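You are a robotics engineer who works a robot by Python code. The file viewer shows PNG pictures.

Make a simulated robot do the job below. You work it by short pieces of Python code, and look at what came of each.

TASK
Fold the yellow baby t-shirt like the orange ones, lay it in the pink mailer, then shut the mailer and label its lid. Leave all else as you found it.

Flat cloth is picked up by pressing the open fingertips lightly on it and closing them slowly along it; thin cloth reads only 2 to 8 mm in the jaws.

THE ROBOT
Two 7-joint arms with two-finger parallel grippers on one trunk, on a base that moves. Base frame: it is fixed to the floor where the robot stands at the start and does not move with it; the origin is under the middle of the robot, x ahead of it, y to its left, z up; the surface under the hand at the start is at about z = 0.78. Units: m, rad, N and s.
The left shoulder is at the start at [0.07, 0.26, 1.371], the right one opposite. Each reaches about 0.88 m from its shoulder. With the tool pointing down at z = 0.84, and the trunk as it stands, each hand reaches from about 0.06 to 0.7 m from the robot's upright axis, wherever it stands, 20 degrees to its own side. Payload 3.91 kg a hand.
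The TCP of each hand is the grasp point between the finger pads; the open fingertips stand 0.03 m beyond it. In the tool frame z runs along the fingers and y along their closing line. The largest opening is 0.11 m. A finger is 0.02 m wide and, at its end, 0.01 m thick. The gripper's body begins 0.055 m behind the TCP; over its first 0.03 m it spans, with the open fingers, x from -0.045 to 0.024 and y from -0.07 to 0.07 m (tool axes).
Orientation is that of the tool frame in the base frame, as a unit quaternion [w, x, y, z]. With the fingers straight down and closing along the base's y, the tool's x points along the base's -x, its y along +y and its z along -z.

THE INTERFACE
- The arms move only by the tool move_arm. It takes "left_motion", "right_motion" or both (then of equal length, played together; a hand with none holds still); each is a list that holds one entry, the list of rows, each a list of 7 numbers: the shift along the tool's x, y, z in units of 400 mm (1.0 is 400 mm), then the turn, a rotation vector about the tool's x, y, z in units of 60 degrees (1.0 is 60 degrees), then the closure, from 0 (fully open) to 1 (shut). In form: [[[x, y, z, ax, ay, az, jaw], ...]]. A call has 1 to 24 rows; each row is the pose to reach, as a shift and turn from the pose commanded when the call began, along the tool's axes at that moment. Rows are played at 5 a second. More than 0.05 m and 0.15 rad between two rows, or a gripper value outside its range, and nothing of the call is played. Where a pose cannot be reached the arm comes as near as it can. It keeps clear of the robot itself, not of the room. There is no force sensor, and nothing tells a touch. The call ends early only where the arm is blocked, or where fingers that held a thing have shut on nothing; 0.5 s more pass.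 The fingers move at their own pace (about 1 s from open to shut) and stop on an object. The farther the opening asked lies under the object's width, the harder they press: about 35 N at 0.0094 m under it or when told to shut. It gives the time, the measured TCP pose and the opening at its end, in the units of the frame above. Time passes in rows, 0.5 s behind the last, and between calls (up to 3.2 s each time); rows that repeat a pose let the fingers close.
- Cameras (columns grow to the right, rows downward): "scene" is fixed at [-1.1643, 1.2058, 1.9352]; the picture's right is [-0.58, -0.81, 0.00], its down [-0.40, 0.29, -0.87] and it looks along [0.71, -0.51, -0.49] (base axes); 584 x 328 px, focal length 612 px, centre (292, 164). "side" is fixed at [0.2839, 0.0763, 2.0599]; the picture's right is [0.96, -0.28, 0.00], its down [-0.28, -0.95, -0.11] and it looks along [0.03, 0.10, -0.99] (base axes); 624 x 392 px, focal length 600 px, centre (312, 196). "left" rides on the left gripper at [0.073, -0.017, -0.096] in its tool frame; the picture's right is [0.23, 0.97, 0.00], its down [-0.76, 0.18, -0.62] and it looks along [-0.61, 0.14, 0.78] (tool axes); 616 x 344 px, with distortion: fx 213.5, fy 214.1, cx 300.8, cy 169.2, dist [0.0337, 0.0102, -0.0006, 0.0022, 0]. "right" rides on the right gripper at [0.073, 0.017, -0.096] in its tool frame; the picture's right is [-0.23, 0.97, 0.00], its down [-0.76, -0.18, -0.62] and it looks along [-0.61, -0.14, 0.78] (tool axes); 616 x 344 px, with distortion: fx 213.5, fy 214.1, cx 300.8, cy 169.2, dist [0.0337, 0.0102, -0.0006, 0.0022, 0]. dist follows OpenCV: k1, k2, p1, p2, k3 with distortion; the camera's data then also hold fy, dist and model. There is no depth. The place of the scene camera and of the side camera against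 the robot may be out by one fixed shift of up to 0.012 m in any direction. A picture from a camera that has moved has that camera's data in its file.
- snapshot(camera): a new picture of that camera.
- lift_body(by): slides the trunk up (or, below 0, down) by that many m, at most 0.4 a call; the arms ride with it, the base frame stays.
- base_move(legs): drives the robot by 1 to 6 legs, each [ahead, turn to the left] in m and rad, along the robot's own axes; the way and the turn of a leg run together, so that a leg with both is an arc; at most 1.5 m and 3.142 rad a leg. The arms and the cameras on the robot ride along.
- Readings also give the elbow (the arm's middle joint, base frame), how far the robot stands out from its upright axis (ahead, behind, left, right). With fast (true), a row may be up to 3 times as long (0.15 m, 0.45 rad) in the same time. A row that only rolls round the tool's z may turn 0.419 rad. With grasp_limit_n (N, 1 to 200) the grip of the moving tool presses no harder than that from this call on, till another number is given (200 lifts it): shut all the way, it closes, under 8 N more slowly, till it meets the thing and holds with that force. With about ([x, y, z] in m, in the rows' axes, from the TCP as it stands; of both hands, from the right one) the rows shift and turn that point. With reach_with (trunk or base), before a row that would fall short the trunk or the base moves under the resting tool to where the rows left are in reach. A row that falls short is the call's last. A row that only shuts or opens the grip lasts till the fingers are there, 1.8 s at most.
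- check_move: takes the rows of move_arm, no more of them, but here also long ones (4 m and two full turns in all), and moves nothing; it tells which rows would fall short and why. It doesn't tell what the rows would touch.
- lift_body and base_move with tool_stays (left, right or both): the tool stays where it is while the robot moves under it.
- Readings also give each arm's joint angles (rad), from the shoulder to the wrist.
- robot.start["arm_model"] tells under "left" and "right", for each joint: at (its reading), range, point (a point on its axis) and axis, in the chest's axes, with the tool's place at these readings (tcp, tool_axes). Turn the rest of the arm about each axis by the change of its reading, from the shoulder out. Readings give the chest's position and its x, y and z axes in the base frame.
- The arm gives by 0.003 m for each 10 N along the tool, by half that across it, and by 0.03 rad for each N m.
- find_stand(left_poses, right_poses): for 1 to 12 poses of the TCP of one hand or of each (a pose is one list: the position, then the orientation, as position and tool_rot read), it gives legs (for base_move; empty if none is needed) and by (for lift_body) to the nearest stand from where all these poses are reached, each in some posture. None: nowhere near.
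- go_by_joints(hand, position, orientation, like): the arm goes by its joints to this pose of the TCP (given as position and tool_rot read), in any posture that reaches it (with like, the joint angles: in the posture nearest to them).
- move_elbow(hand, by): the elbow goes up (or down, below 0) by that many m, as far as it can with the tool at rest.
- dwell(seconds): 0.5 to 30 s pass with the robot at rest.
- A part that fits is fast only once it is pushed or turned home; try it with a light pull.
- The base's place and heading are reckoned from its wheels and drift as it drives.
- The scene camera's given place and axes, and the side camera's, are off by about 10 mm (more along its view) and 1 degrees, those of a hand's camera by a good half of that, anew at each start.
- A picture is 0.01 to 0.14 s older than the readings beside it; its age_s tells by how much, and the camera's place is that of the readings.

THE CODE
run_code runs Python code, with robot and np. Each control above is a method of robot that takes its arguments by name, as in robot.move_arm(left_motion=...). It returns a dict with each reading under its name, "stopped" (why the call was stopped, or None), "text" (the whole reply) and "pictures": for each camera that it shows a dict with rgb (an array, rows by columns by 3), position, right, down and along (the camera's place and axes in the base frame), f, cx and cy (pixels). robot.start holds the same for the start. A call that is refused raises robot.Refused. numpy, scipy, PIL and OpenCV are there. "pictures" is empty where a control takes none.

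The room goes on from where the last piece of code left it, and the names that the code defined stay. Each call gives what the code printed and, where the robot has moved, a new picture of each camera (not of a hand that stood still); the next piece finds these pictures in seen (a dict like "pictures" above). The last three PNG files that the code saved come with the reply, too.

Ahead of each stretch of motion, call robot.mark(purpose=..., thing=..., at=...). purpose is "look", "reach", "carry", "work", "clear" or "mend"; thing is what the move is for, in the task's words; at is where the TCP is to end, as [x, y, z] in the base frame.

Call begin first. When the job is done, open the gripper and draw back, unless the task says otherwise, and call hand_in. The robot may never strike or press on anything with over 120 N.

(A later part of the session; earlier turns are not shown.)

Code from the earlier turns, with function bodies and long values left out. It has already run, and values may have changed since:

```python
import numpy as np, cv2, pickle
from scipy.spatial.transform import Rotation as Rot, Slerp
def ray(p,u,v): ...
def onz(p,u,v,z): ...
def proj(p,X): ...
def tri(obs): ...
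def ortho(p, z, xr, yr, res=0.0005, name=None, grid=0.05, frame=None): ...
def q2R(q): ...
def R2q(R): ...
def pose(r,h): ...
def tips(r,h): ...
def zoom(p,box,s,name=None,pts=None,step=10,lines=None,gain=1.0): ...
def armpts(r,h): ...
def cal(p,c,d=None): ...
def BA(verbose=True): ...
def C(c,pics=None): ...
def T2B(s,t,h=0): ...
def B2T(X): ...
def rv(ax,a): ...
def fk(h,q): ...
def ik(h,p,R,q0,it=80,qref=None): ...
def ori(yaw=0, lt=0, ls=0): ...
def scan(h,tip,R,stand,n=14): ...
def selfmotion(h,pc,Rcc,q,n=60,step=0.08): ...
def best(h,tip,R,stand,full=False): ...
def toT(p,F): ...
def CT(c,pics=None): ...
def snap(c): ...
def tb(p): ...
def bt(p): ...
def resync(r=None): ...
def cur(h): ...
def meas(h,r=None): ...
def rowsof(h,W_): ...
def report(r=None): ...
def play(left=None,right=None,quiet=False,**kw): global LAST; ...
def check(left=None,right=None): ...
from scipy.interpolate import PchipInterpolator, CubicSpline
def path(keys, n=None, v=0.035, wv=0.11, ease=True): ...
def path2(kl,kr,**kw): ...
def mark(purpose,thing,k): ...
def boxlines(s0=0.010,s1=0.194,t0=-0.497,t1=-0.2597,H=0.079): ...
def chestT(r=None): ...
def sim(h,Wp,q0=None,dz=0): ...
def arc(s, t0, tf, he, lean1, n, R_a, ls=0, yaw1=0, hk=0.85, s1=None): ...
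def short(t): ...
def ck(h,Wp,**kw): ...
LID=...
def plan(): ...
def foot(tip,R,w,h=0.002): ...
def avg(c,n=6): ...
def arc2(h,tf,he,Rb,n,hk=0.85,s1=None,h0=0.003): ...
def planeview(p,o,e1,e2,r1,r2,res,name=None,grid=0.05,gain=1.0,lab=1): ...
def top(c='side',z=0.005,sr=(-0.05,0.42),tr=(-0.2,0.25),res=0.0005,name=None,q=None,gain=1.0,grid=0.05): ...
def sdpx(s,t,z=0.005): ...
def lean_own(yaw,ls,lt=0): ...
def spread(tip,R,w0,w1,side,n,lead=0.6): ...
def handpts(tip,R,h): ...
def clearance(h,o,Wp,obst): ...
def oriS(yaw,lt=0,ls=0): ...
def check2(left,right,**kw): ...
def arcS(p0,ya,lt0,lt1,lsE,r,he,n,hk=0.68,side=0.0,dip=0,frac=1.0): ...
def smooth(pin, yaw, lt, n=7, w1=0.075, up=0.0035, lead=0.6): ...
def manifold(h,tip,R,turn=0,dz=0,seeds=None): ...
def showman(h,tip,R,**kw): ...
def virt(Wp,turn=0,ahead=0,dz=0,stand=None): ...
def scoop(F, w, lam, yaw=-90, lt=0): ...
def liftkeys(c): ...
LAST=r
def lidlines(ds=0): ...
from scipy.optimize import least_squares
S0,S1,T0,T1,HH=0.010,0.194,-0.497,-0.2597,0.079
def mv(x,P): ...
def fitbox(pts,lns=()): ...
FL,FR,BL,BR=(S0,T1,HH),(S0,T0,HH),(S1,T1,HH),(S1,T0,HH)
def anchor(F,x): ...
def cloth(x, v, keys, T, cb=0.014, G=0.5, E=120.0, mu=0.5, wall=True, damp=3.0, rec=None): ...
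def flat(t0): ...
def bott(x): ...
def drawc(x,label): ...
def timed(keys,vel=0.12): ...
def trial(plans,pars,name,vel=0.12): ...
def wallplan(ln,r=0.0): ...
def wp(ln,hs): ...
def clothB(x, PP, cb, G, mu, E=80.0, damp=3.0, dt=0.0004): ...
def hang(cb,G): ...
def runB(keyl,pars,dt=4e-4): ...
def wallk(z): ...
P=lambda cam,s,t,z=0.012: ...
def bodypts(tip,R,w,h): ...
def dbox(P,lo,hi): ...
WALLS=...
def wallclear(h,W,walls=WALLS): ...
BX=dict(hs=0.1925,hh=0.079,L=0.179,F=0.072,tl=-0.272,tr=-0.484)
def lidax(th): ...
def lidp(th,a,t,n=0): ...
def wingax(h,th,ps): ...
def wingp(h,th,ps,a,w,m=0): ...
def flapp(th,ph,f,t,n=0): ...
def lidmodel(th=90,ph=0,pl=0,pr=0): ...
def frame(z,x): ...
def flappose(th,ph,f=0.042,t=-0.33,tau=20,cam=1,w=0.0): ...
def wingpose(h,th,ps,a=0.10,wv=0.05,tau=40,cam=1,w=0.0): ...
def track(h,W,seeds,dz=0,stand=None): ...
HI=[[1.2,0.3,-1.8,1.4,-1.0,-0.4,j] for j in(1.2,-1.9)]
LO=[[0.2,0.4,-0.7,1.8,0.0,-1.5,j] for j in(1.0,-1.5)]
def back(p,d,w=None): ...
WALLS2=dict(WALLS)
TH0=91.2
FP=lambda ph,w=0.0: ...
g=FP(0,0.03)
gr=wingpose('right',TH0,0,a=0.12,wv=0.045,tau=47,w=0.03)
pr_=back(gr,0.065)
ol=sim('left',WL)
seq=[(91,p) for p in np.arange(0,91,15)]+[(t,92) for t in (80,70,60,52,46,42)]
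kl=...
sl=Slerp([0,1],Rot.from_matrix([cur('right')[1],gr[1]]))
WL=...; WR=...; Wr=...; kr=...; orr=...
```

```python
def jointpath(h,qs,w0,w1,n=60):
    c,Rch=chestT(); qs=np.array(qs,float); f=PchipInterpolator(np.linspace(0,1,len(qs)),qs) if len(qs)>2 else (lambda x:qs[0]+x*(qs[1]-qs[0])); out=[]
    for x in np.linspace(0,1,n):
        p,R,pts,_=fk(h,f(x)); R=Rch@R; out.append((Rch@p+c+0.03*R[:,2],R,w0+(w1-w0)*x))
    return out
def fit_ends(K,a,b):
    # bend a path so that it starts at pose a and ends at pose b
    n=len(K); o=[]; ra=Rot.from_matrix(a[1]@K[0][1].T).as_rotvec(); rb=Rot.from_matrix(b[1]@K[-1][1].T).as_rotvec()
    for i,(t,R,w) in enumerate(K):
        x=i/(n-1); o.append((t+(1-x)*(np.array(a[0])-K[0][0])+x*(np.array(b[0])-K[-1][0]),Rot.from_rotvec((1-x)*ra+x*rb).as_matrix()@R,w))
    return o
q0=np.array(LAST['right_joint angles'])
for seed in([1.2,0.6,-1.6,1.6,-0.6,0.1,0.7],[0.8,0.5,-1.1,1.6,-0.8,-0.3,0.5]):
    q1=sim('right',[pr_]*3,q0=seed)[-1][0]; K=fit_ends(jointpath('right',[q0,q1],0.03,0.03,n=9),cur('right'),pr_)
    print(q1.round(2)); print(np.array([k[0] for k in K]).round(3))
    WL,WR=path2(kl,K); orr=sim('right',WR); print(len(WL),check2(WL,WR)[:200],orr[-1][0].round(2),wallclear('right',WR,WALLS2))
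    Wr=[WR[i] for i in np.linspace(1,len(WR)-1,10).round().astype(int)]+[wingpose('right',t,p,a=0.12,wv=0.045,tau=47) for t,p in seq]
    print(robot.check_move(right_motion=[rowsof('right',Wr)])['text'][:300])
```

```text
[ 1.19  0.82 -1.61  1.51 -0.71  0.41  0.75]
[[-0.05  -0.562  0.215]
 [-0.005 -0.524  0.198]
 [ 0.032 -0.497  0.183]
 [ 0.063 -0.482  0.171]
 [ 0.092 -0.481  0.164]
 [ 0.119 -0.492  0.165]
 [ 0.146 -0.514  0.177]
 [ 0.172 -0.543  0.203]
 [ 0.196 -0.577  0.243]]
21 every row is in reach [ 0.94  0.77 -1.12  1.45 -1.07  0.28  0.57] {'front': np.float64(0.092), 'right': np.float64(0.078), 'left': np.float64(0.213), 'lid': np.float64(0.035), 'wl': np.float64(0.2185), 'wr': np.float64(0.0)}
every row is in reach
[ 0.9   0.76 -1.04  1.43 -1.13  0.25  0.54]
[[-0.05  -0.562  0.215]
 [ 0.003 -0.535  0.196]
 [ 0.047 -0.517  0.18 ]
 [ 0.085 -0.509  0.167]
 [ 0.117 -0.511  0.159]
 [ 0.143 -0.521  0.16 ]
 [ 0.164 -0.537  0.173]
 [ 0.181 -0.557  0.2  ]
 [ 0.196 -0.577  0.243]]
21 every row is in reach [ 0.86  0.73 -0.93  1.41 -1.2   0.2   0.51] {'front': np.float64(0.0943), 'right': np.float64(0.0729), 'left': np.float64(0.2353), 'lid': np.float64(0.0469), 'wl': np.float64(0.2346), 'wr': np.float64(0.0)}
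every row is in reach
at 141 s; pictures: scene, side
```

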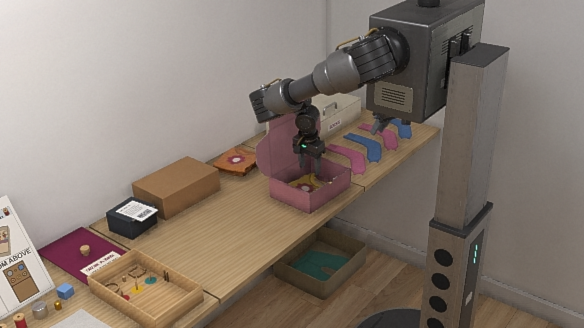

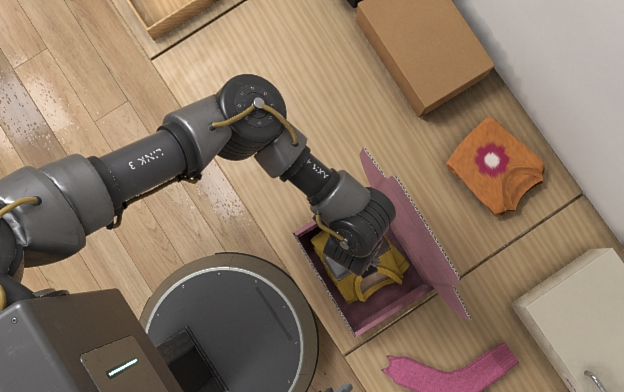

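```python
q1=sim('right',[pr_]*3,q0=[1.2,0.6,-1.6,1.6,-0.6,0.1,0.7])[-1][0]; K0=fit_ends(jointpath('right',[q0,q1],0.03,0.03,n=9),cur('right'),pr_)
K=[]
for i,(t,R,w) in enumerate(K0):
    x=i/8; ln=cur('right')[0]*(1-x)+pr_[0]*x; p=0.3*t+0.7*ln; p[1]-=0.022*np.sin(np.pi*x**1.5); K.append((p,R,w))
WL,WR=path2(kl,K); orr=sim('right',WR); t1=check2(WL,WR); print(len(WL),t1[:200],orr[-1][0].round(2),wallclear('right',WR,WALLS2),clearance('right',orr,WR,LID).min(0))
print(np.array([k[0] for k in K]).round(3))
Wr=[WR[i] for i in np.linspace(1,len(WR)-1,10).round().astype(int)]+[wingpose('right',t,p,a=0.12,wv=0.045,tau=47) for t,p in seq]
t2=robot.check_move(right_motion=[rowsof('right',Wr)])['text']; print(t2[:300])
# nearest approach of the two hands
print(min(np.linalg.norm(bodypts(*a,'left')[:,None]-bodypts(*b,'right')[None],axis=2).min() for a,b in zip(WL,WR)))
```

```text
20 every row is in reach [ 1.46  0.78 -2.15  1.55 -0.29  0.49  0.97] {'front': np.float64(0.1326), 'right': np.float64(0.1326), 'left': np.float64(0.2946), 'lid': np.float64(0.0863), 'wl': np.float64(0.2972), 'wr': np.float64(0.0168)} [0.15821467 0.12526429]
[[-0.05  -0.562  0.215]
 [-0.015 -0.555  0.212]
 [ 0.018 -0.553  0.21 ]
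 [ 0.049 -0.556  0.209]
 [ 0.079 -0.562  0.209]
 [ 0.108 -0.569  0.212]
 [ 0.138 -0.575  0.218]
 [ 0.167 -0.577  0.229]
 [ 0.196 -0.577  0.243]]
every row is in reach
0.17090626919985774
at 141 s; pictures: scene, side
```

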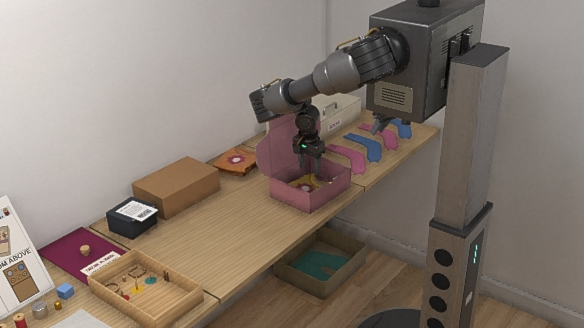

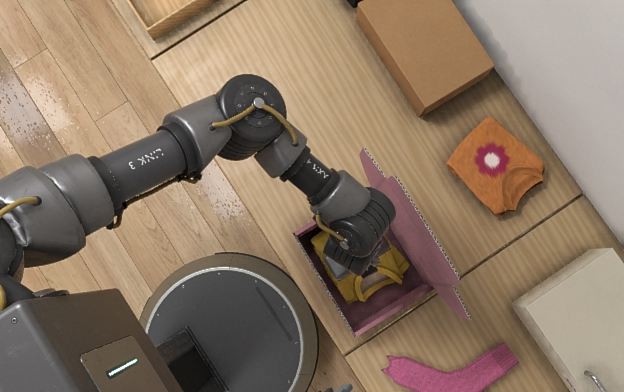

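```python
mark('reach','front flap of the pink mailer',WL[-1])
r=play(left=WL,right=WR)
lc=snap('left'); rc=snap('right')
zoom(lc,(150,0,470,220),3.8,'a.png',lines=lidmodel(TH0),gain=1.1)
zoom(rc,(150,0,470,220),3.8,'b.png',lines=lidmodel(TH0),gain=1.1)
```

```text
left tip [ 0.1972 -0.3261  0.3002] err [ 0.1 -1.1  0.3] rot 0.1 w 0.032 elbow [0.04 0.03 0.55] q [ 1.26  0.49 -1.4   1.52 -1.05  0.14  0.94]
right tip [ 0.196  -0.5756  0.2435] err [0.1 0.9 0.2] rot 0.2 w 0.0312 elbow [ 0.03 -0.89  0.59] q [ 1.45  0.78 -2.11  1.55 -0.32  0.48  0.96]
t 146.2 chest h 0.645 stopped None
at 146 s; pictures: scene, right, left, side, a.png, b.png
```

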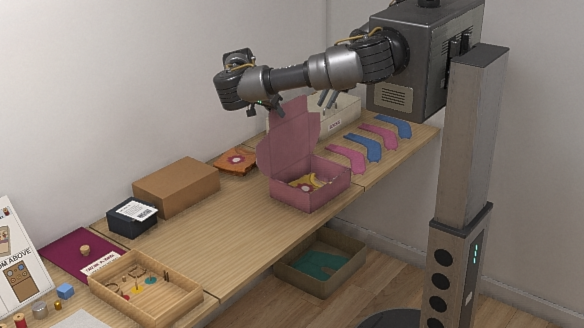

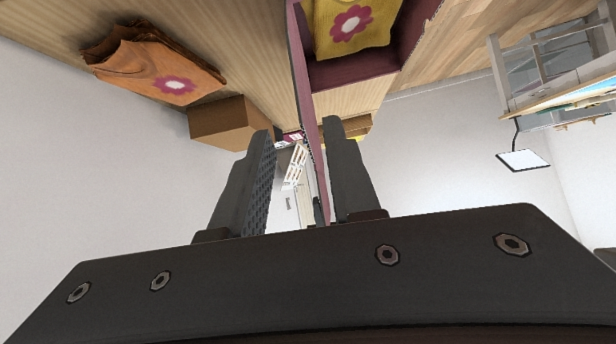

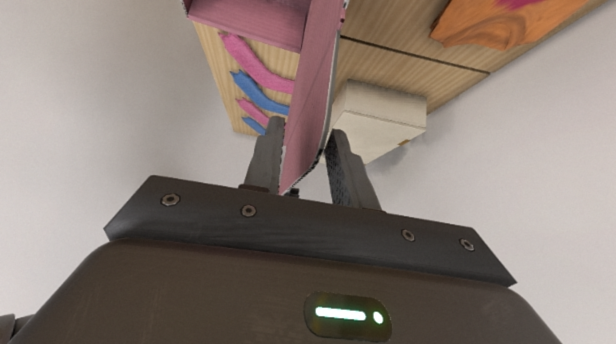

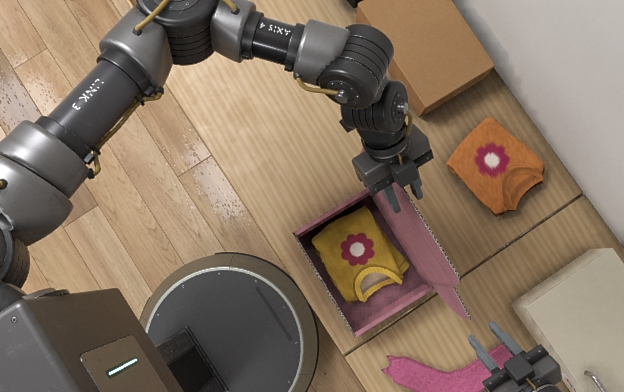

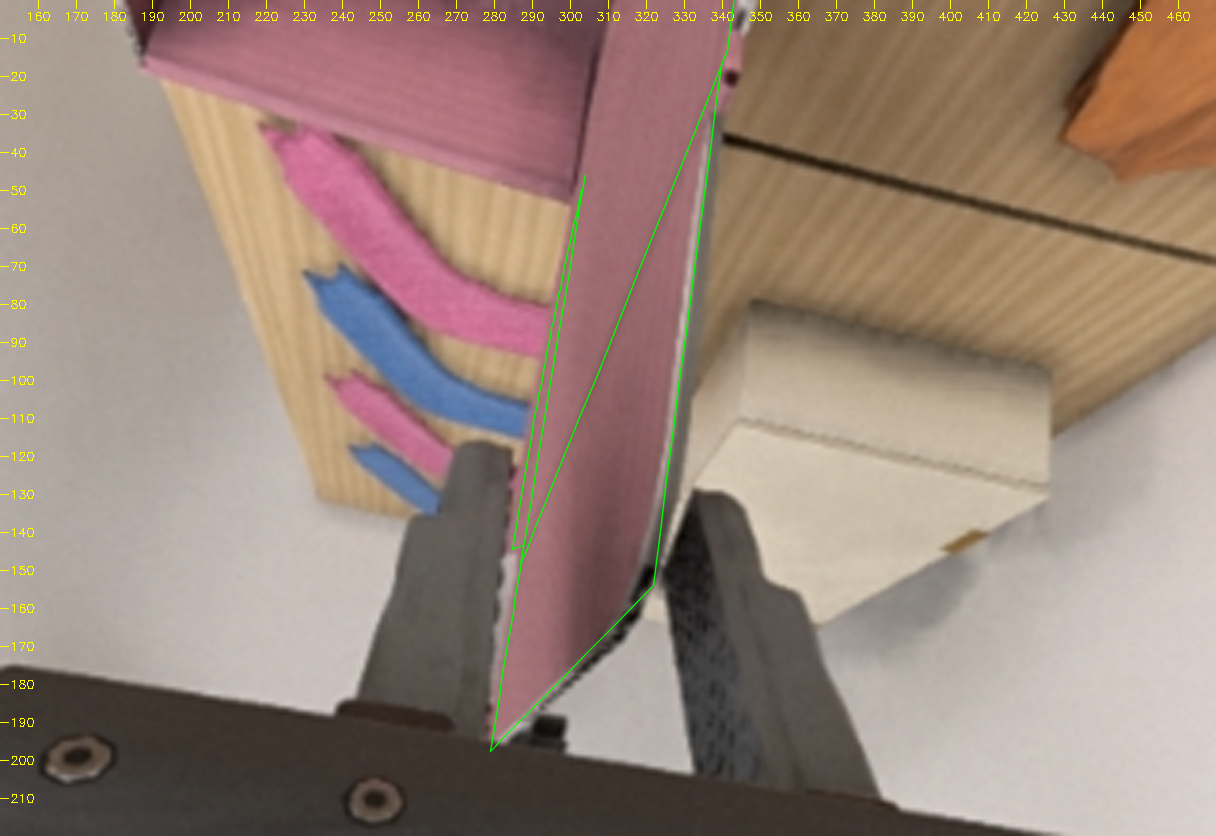

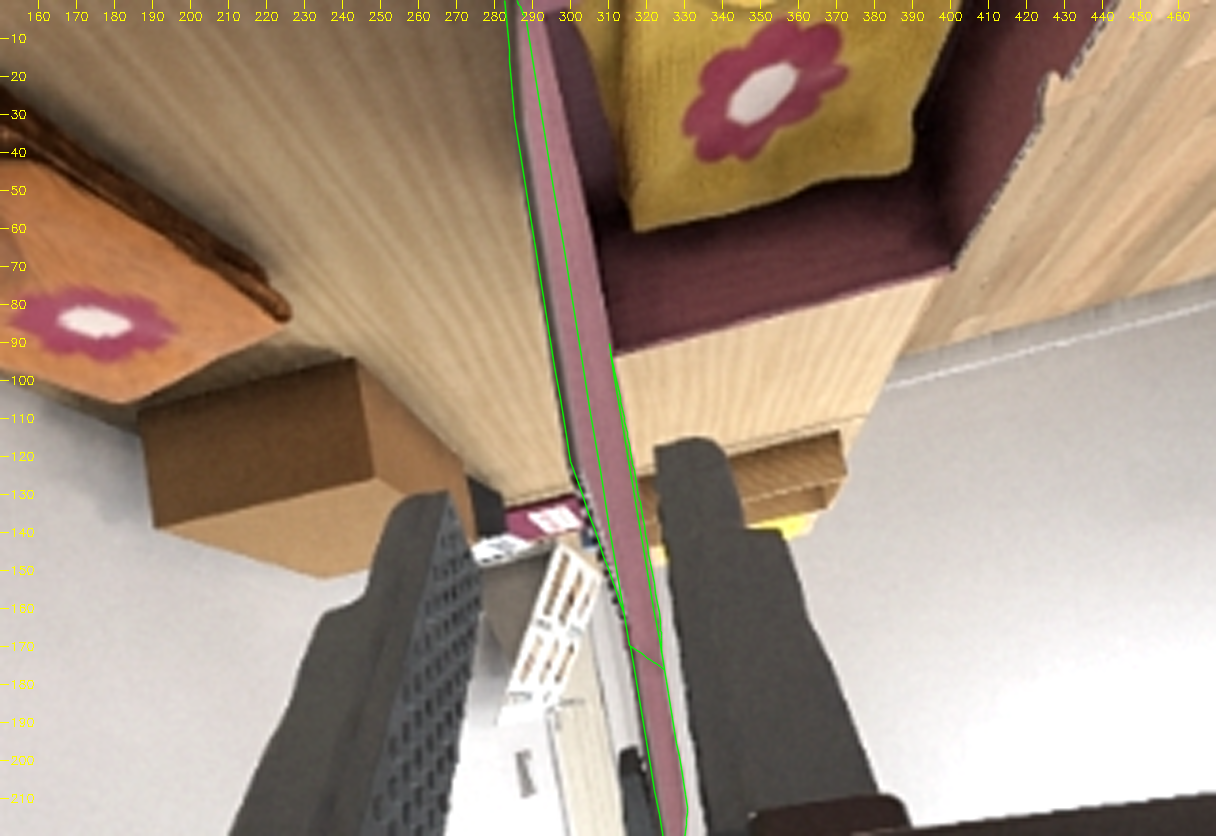

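```python
def ease(n):
    x=np.arange(1,n+1)/n; return 0.6*x+0.4*(3*x**2-2*x**3)
W=[FP(0,0.0)]+[FP(107*x) for x in ease(17)]
print(ck('left',W))
mark('work','front flap of the pink mailer',W[-1])
r=play(left=W,grasp_limit_n=8)
lc=snap('left'); rc=snap('right'); sd=snap('side'); sc=snap('scene')
M=lidmodel(TH0,107)+boxlines()
zoom(rc,(200,0,520,240),3.6,'a.png',lines=M,gain=1.1)
zoom(sd,(280,135,490,345),4.4,'b.png',lines=M,gain=1.2)
zoom(sc,(245,85,365,220),7,'c.png',lines=M,gain=1.3)
```

```text
OK
left tip [ 0.1572 -0.3254  0.2475] err [ 1.4 -0.4  1. ] rot 0.4 w 0.0028 elbow [-0.17  0.02  0.33] q [ 0.38  0.51 -1.44  1.54  0.78  0.28 -1.08]
right tip [ 0.1962 -0.576   0.2433] err [0.2 0.6 0. ] rot 0.1 w 0.0312 elbow [ 0.03 -0.89  0.59] q [ 1.45  0.78 -2.11  1.54 -0.31  0.48  0.95]
t 152.9 chest h 0.646 stopped None
at 153 s; pictures: scene, left, side, a.png, b.png, c.png
```

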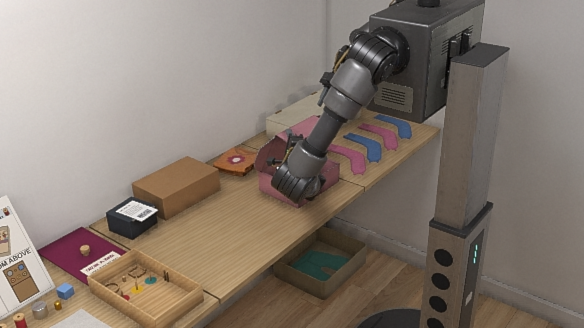

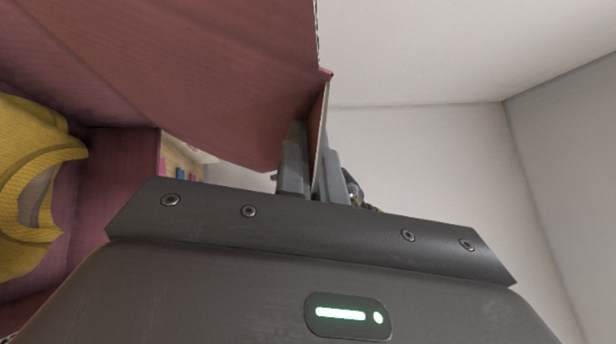

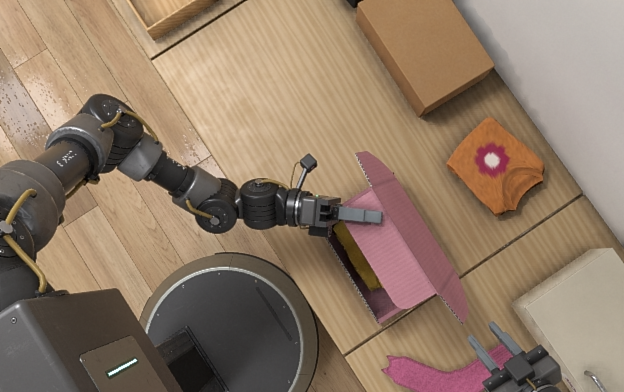

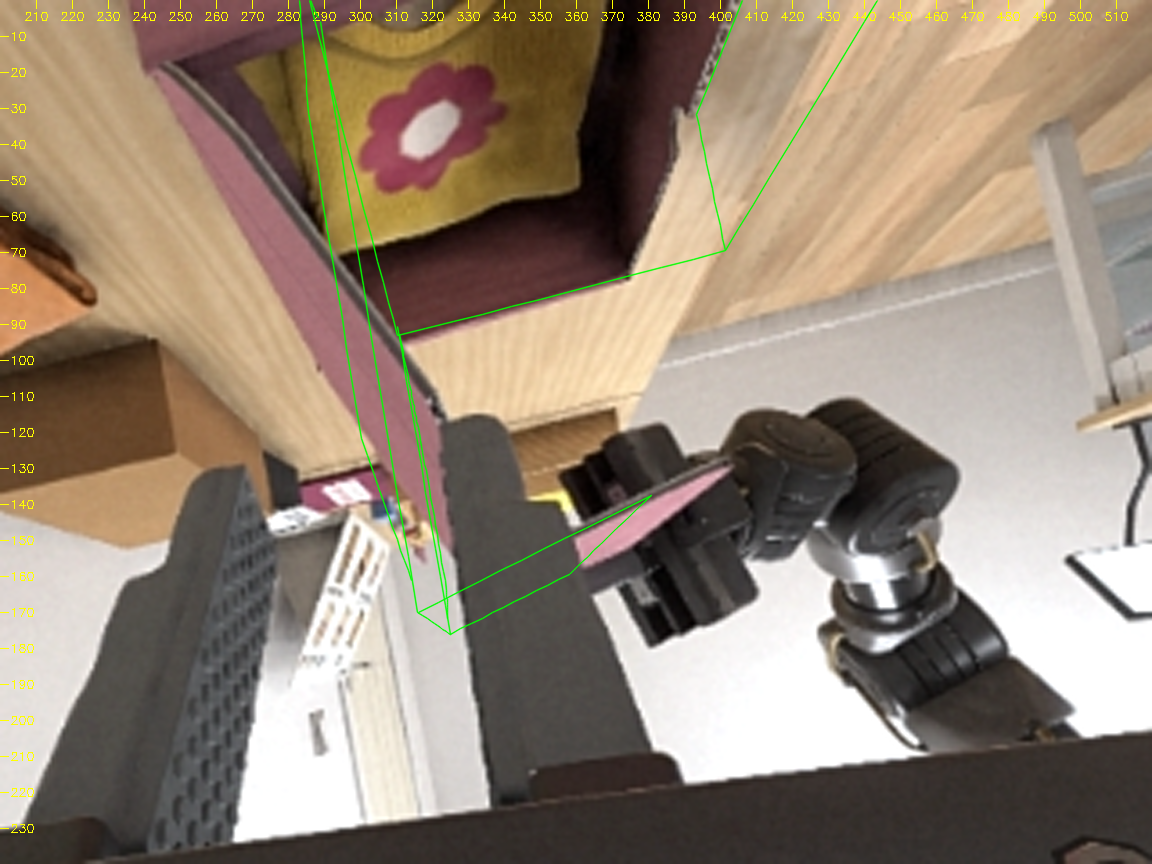

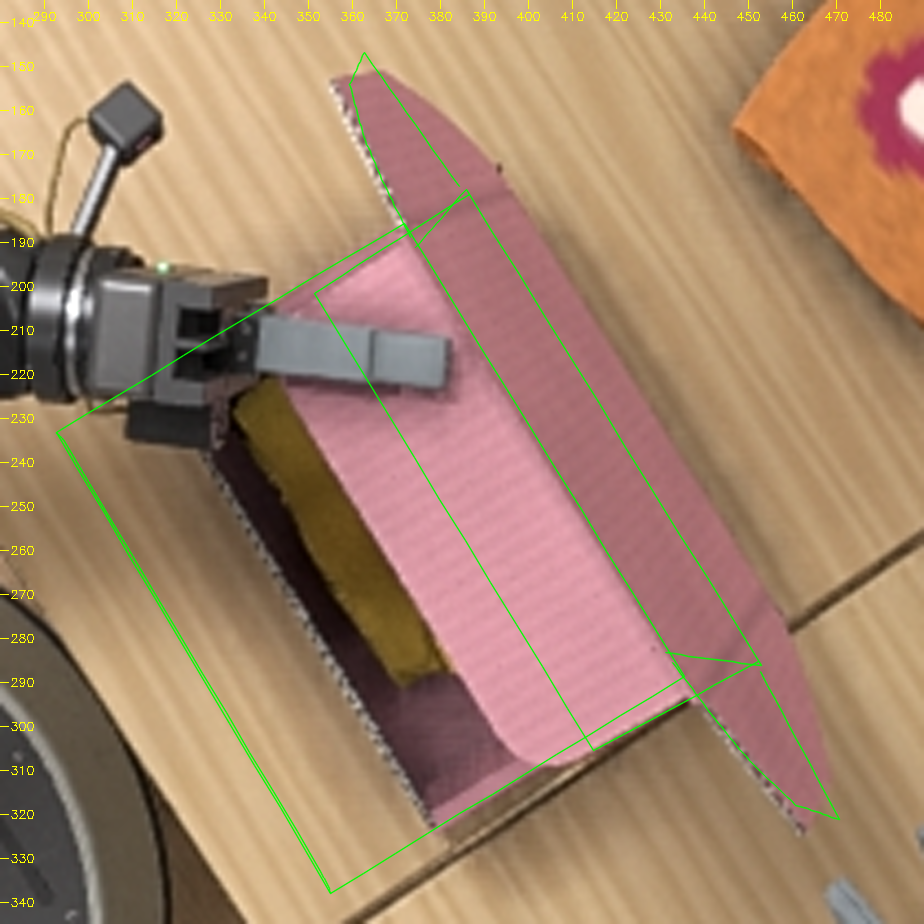

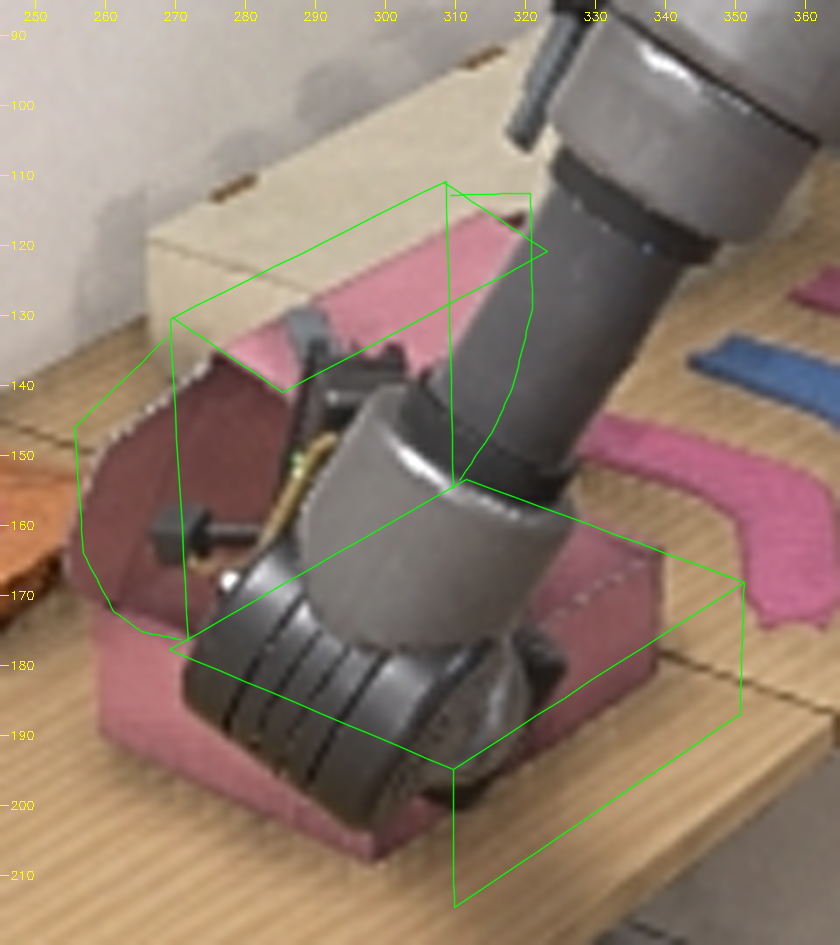

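```python
sd=avg('side',6); sc=avg('scene',6); lc=avg('left',3); rc=avg('right',3)
zoom(sd,(305,140,480,335),5.5,'a.png',gain=1.2)
zoom(lc,(60,0,420,240),3.4,'b.png',gain=1.4)
zoom(rc,(220,0,440,200),5,'c.png',gain=1.2)
```

```text
at 153 s; pictures: a.png, b.png, c.png
```

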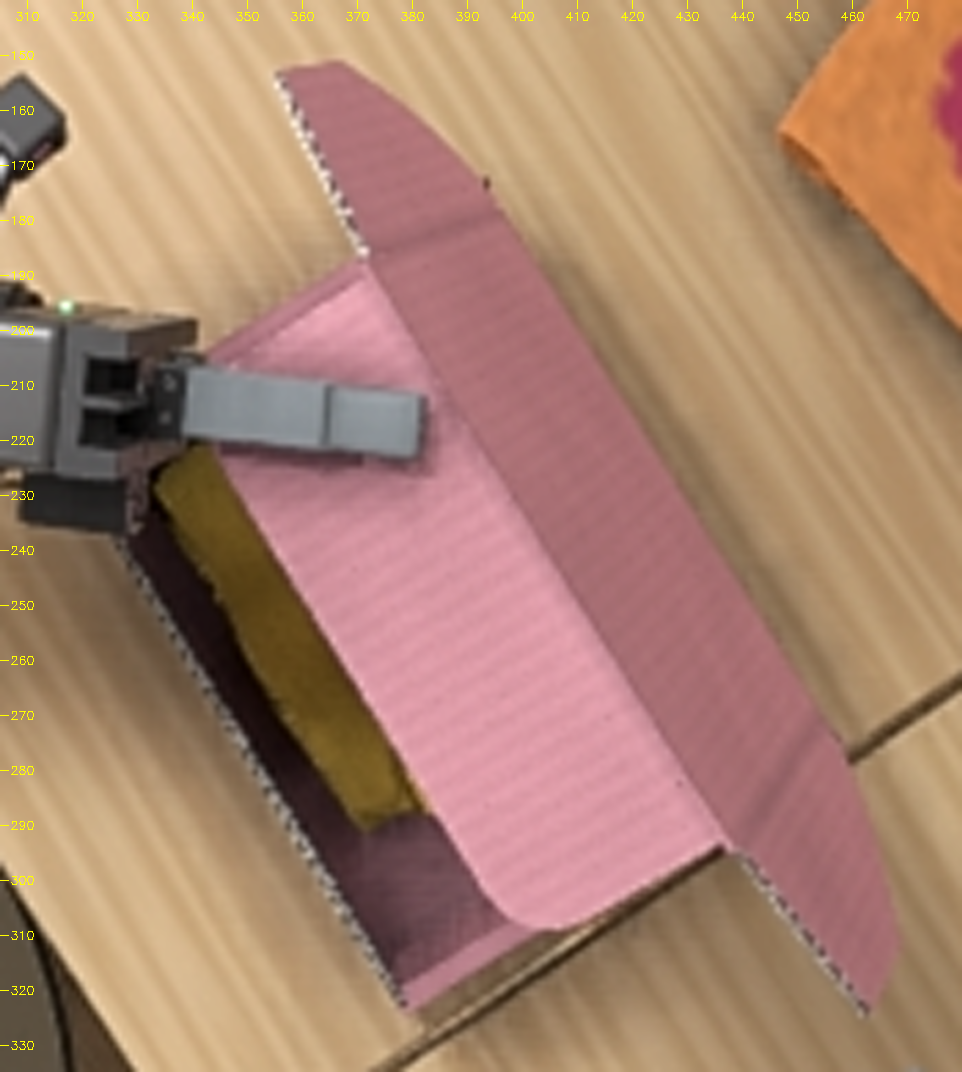

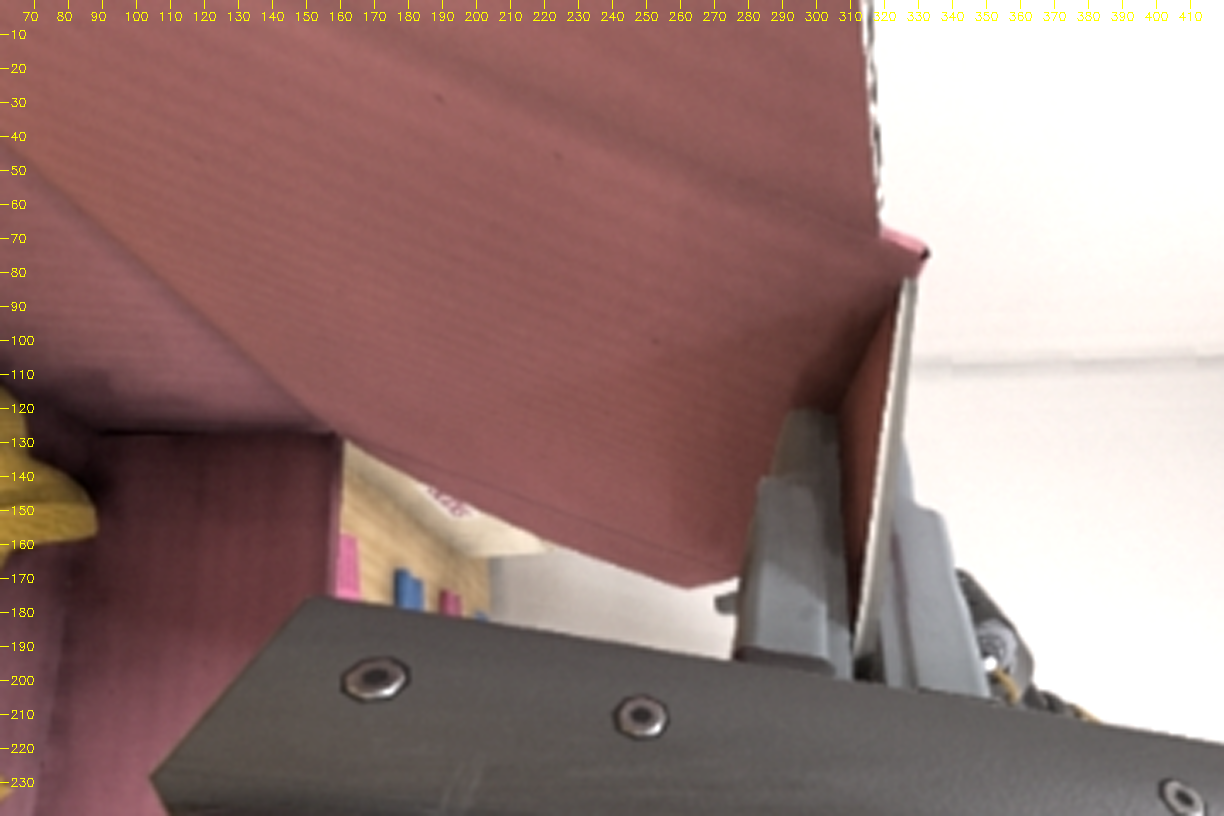

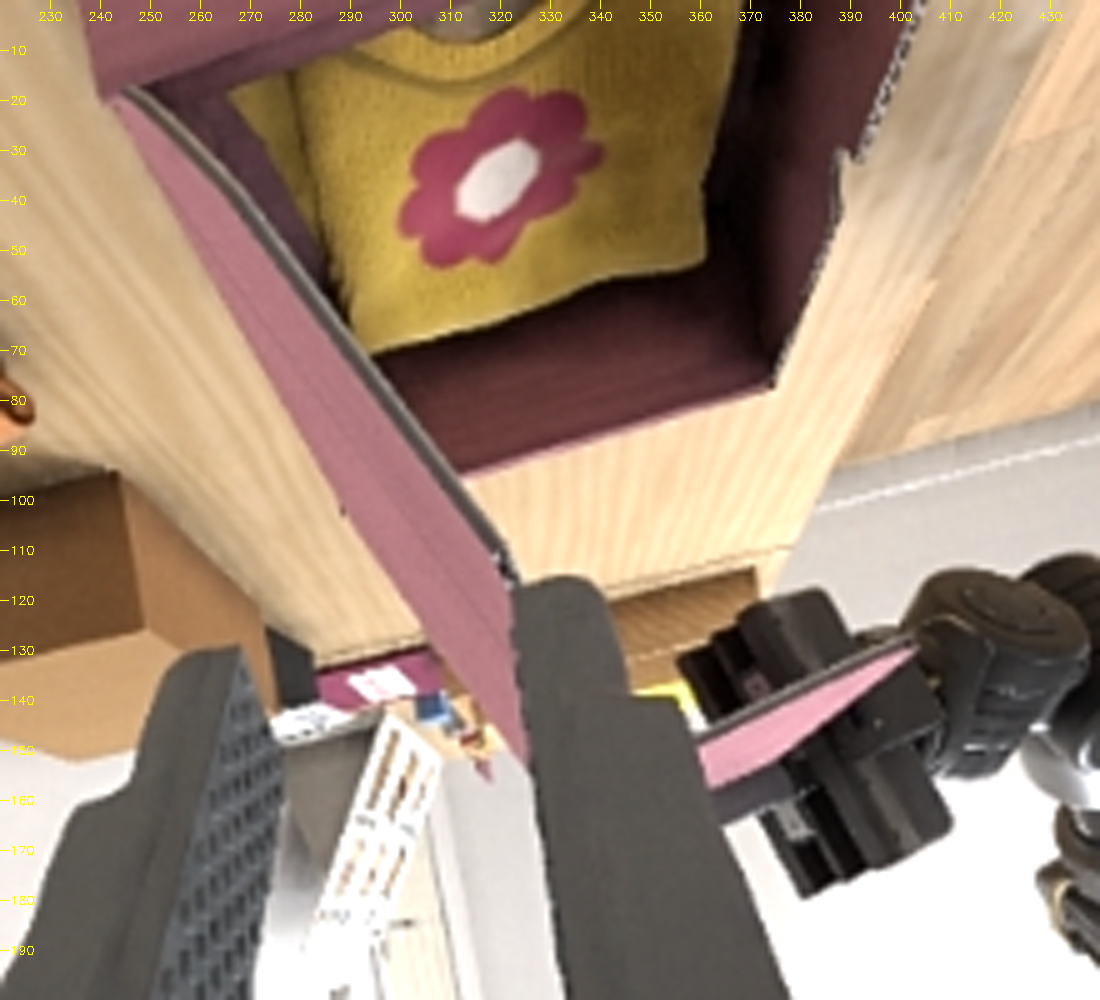

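```python
def mv6(x,P):
    # x: ds, dt, yaw, pitch about the front bottom edge
    P=np.array(P,float); e=np.array([S0,0,0]); P=(P-e)@Rot.from_rotvec([0,-x[3],0]).as_matrix().T+e
    return mv(x,P)
def fitstate(obs,x0,free,lns=()):
    names=list(x0)
    def full(v): d=dict(x0); d.update(zip(free,v)); return d
    def place(d,P): return mv6([d['ds'],d['dt'],np.radians(d['yaw']),np.radians(d['pitch'])],P)
    def res(v):
        d=full(v); o=[]
        for cam,P,uv in obs: o+=list(proj(cam,place(d,[P(d) if callable(P) else P]))[0]-uv)
        for cam,A,B,uv in lns:
            A_=A(d) if callable(A) else A; B_=B(d) if callable(B) else B
            L=proj(cam,place(d,np.linspace(A_,B_,200))); i=min(max(np.linalg.norm(L-uv,axis=1).argmin(),1),198)
            tt=L[i+1]-L[i-1]; tt/=np.linalg.norm(tt); e=np.array(uv)-L[i]; o.append(tt[0]*e[1]-tt[1]*e[0])
        return np.array(o)
    s=least_squares(res,[x0[k] for k in free],x_scale=[0.001 if k in('ds','dt') else 1 for k in free],loss='soft_l1'); d=full(s.x)
    print({k:round(float(v),4) for k,v in d.items()}); print(s.fun.round(1)); return d
def statelines(d):
    return [mv6([d['ds'],d['dt'],np.radians(d['yaw']),np.radians(d['pitch'])],L) for L in lidmodel(d['th'],d['ph'],d['pl'],d['pr'])+boxlines()]
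CL=lambda d:lidp(d['th'],BX['L'],-0.273); CR=lambda d:lidp(d['th'],BX['L'],-0.483)
WLt=lambda d:wingp('left',d['th'],d['pl'],0.148,0.07); WRt=lambda d:wingp('right',d['th'],d['pr'],0.148,0.07)
obs=[(sd,FR,(379.7,324.5)),(sd,BL,(393.7,172.3)),(sd,CL,(372,188)),(sd,CR,(437,293.5)),(sd,WLt,(355.5,153)),(sd,WRt,(463,325)),
(sc,(S0,T1,0),(298,208)),(sc,(S1,T1,0),(259,190)),(sc,FR,(339.5,163)),(sc,(S0,T0,0),(339.3,181.5)),(rc,FL,(375.5,77.5)),(rc,BL,(288.5,103)),(rc,BR,(239,20.5)),(lc,CL,(330,76))]
D=fitstate(obs,dict(ds=0.05,dt=0,yaw=0,pitch=0,th=66,ph=82,pl=0,pr=0),['ds','dt','yaw','pitch','th'])
D['ph']=D['th']+15.8
zoom(sd,(305,140,480,335),5,'a.png',gain=1.2,lines=statelines(D)); zoom(lc,(60,0,420,240),3.4,'b.png',gain=1.4,lines=statelines(D)); zoom(rc,(220,0,440,200),5,'c.png',gain=1.2,lines=statelines(D))
print('crease',mv6([D['ds'],D['dt'],np.radians(D['yaw']),np.radians(D['pitch'])],[lidp(D['th'],BX['L'],-0.325)]), meas('left')[0])
```

```text
{'ds': 0.0557, 'dt': -0.0007, 'yaw': 0.5432, 'pitch': 3.1057, 'th': 67.8281, 'ph': 82.0, 'pl': 0.0, 'pr': 0.0}
[-1.2 -0.1 -0.1 -0.3 -1.1  0.4  0.7  1.  -1.  -0.6  0.6  0.3 -0.1  1.  -0.2 -0.4  0.3  0.6 -0.8  0.4 -0.3 -1.5  0.   0.2 -0.4 -0.3 -0.  -0.2]
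crease [[ 0.16666727 -0.32556866  0.25063211]] [ 0.15724862 -0.325377    0.2475036 ]
at 153 s; pictures: a.png, b.png, c.png
```

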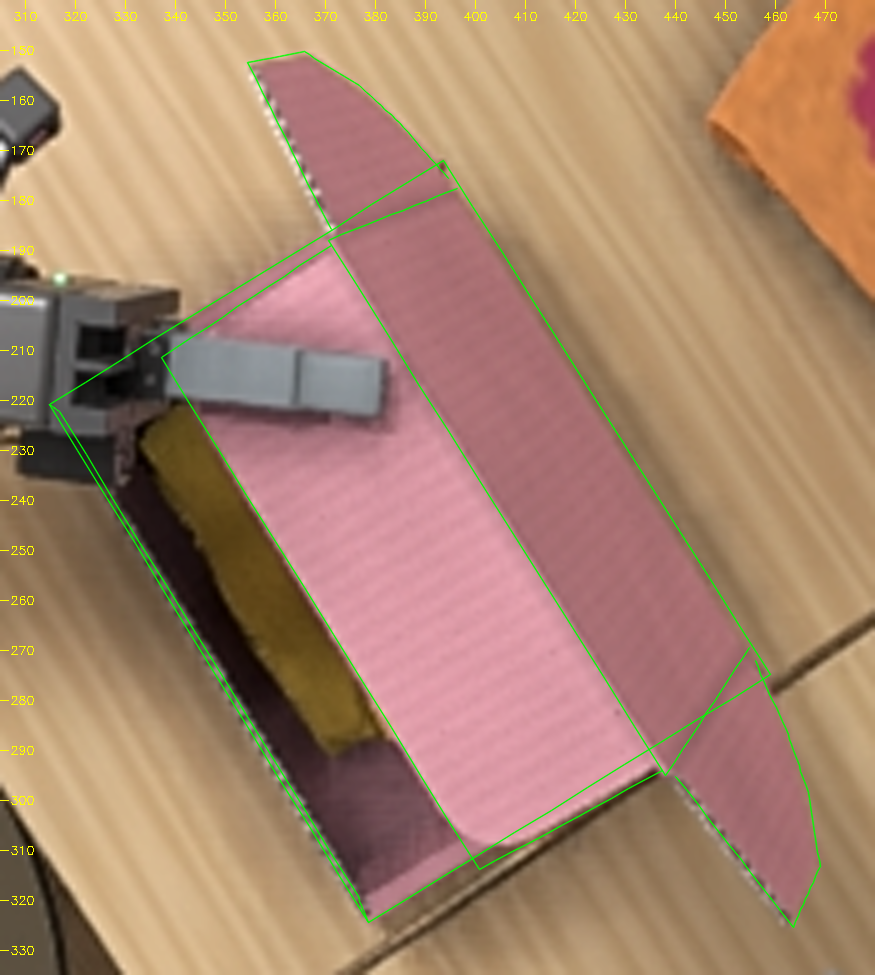

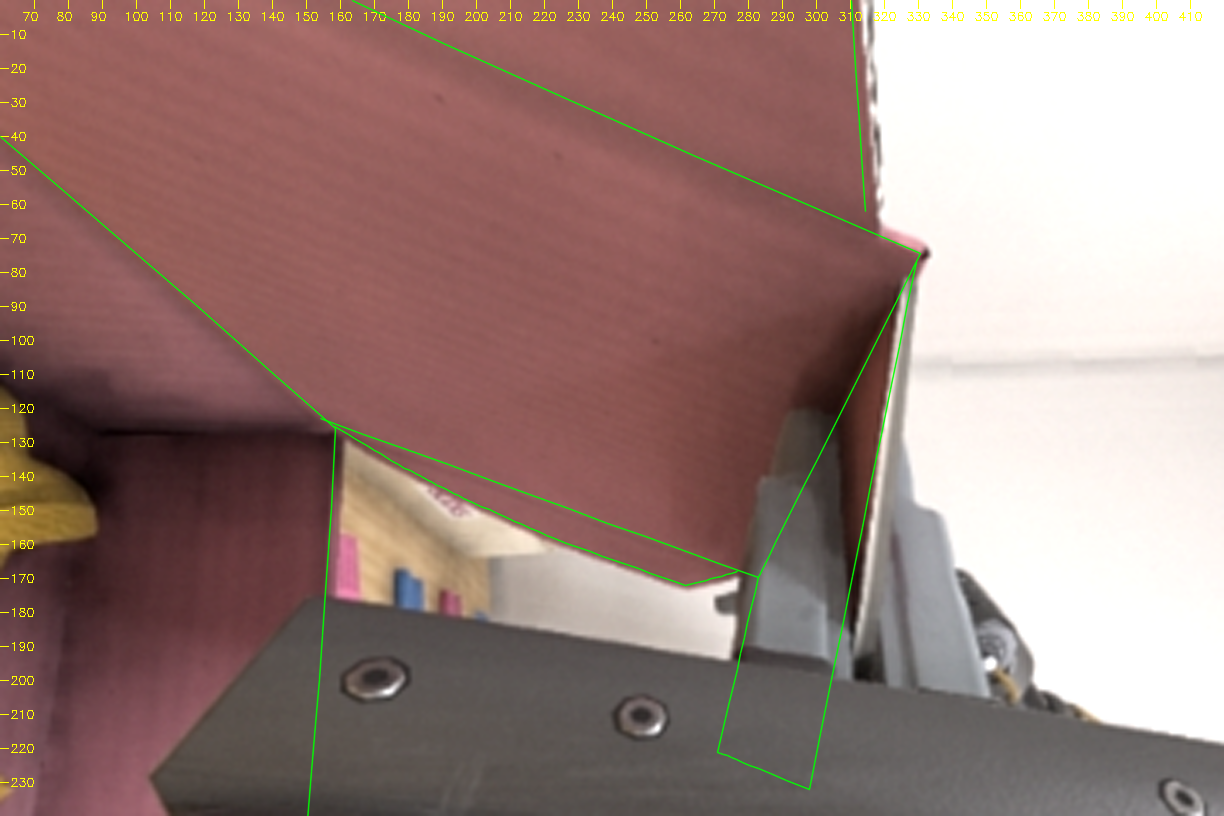

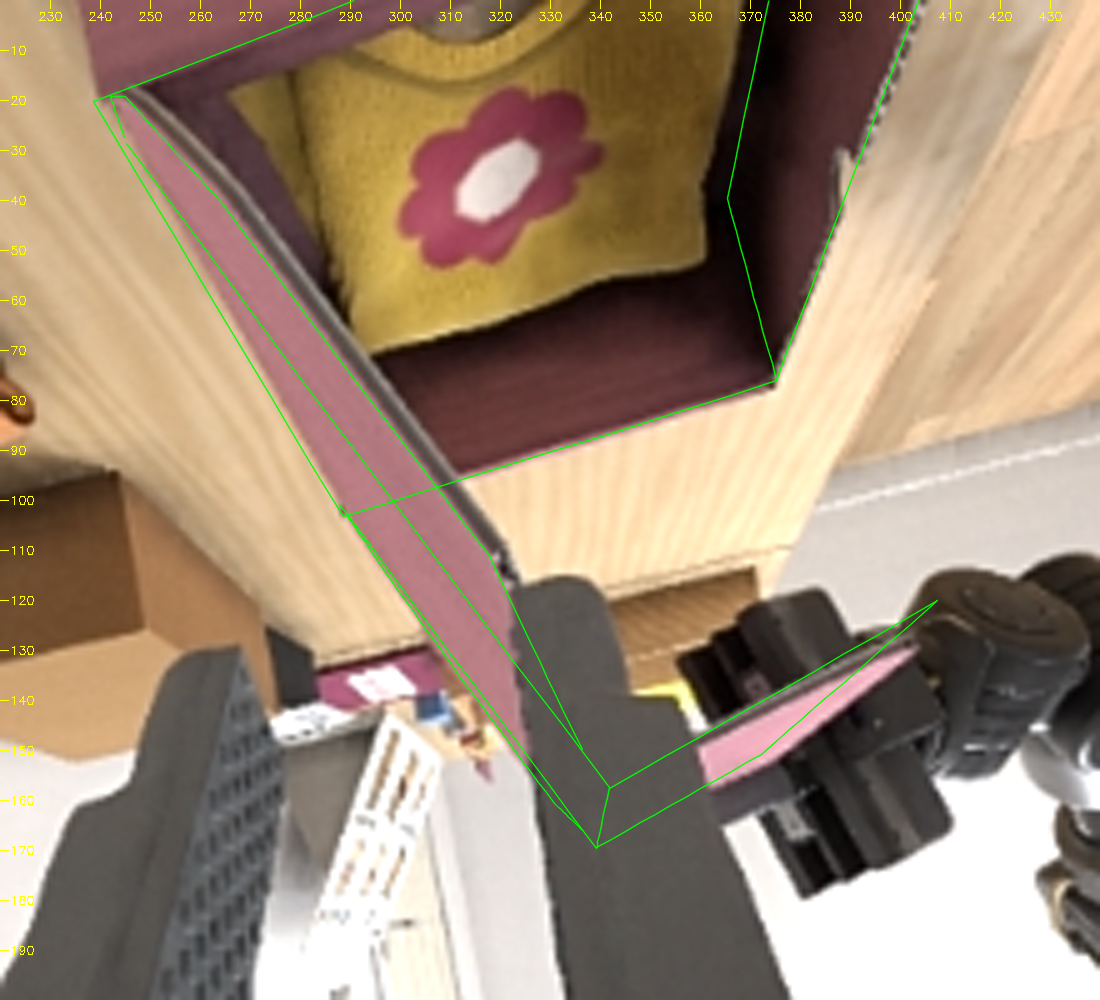

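```python
t0_,R0_,_=cur('left')
W=[(t0_-0.002*i*R0_[:,2]+np.array([0,0,0.001*i]),R0_,w) for i,w in enumerate([0.008,0.016,0.028,0.042,0.058,0.074,0.088,0.095],1)]
print(ck('left',W)); mark('clear','front flap of the pink mailer',W[-1])
r=play(left=W,grasp_limit_n=25)
sd=avg('side',4); sc=avg('scene',4); lc=avg('left',2); rc=avg('right',2)
zoom(sd,(305,130,490,335),5,'a.png',gain=1.2)
zoom(lc,(60,0,460,240),3,'b.png',gain=1.3)
zoom(rc,(200,0,440,240),4.2,'c.png',gain=1.2)
```

```text
OK
left tip [ 0.1435 -0.316   0.2515] err [-0.2 -0.8  0.4] rot 0.3 w 0.0944 elbow [-0.17  0.04  0.33] q [ 0.37  0.55 -1.48  1.59  0.82  0.27 -1.09]
right tip [ 0.1963 -0.5758  0.2433] err [0.4 0.7 0. ] rot 0.1 w 0.0312 elbow [ 0.03 -0.89  0.59] q [ 1.45  0.78 -2.11  1.55 -0.32  0.48  0.96]
t 155.7 chest h 0.646 stopped None
at 156 s; pictures: scene, left, side, a.png, b.png, c.png
```

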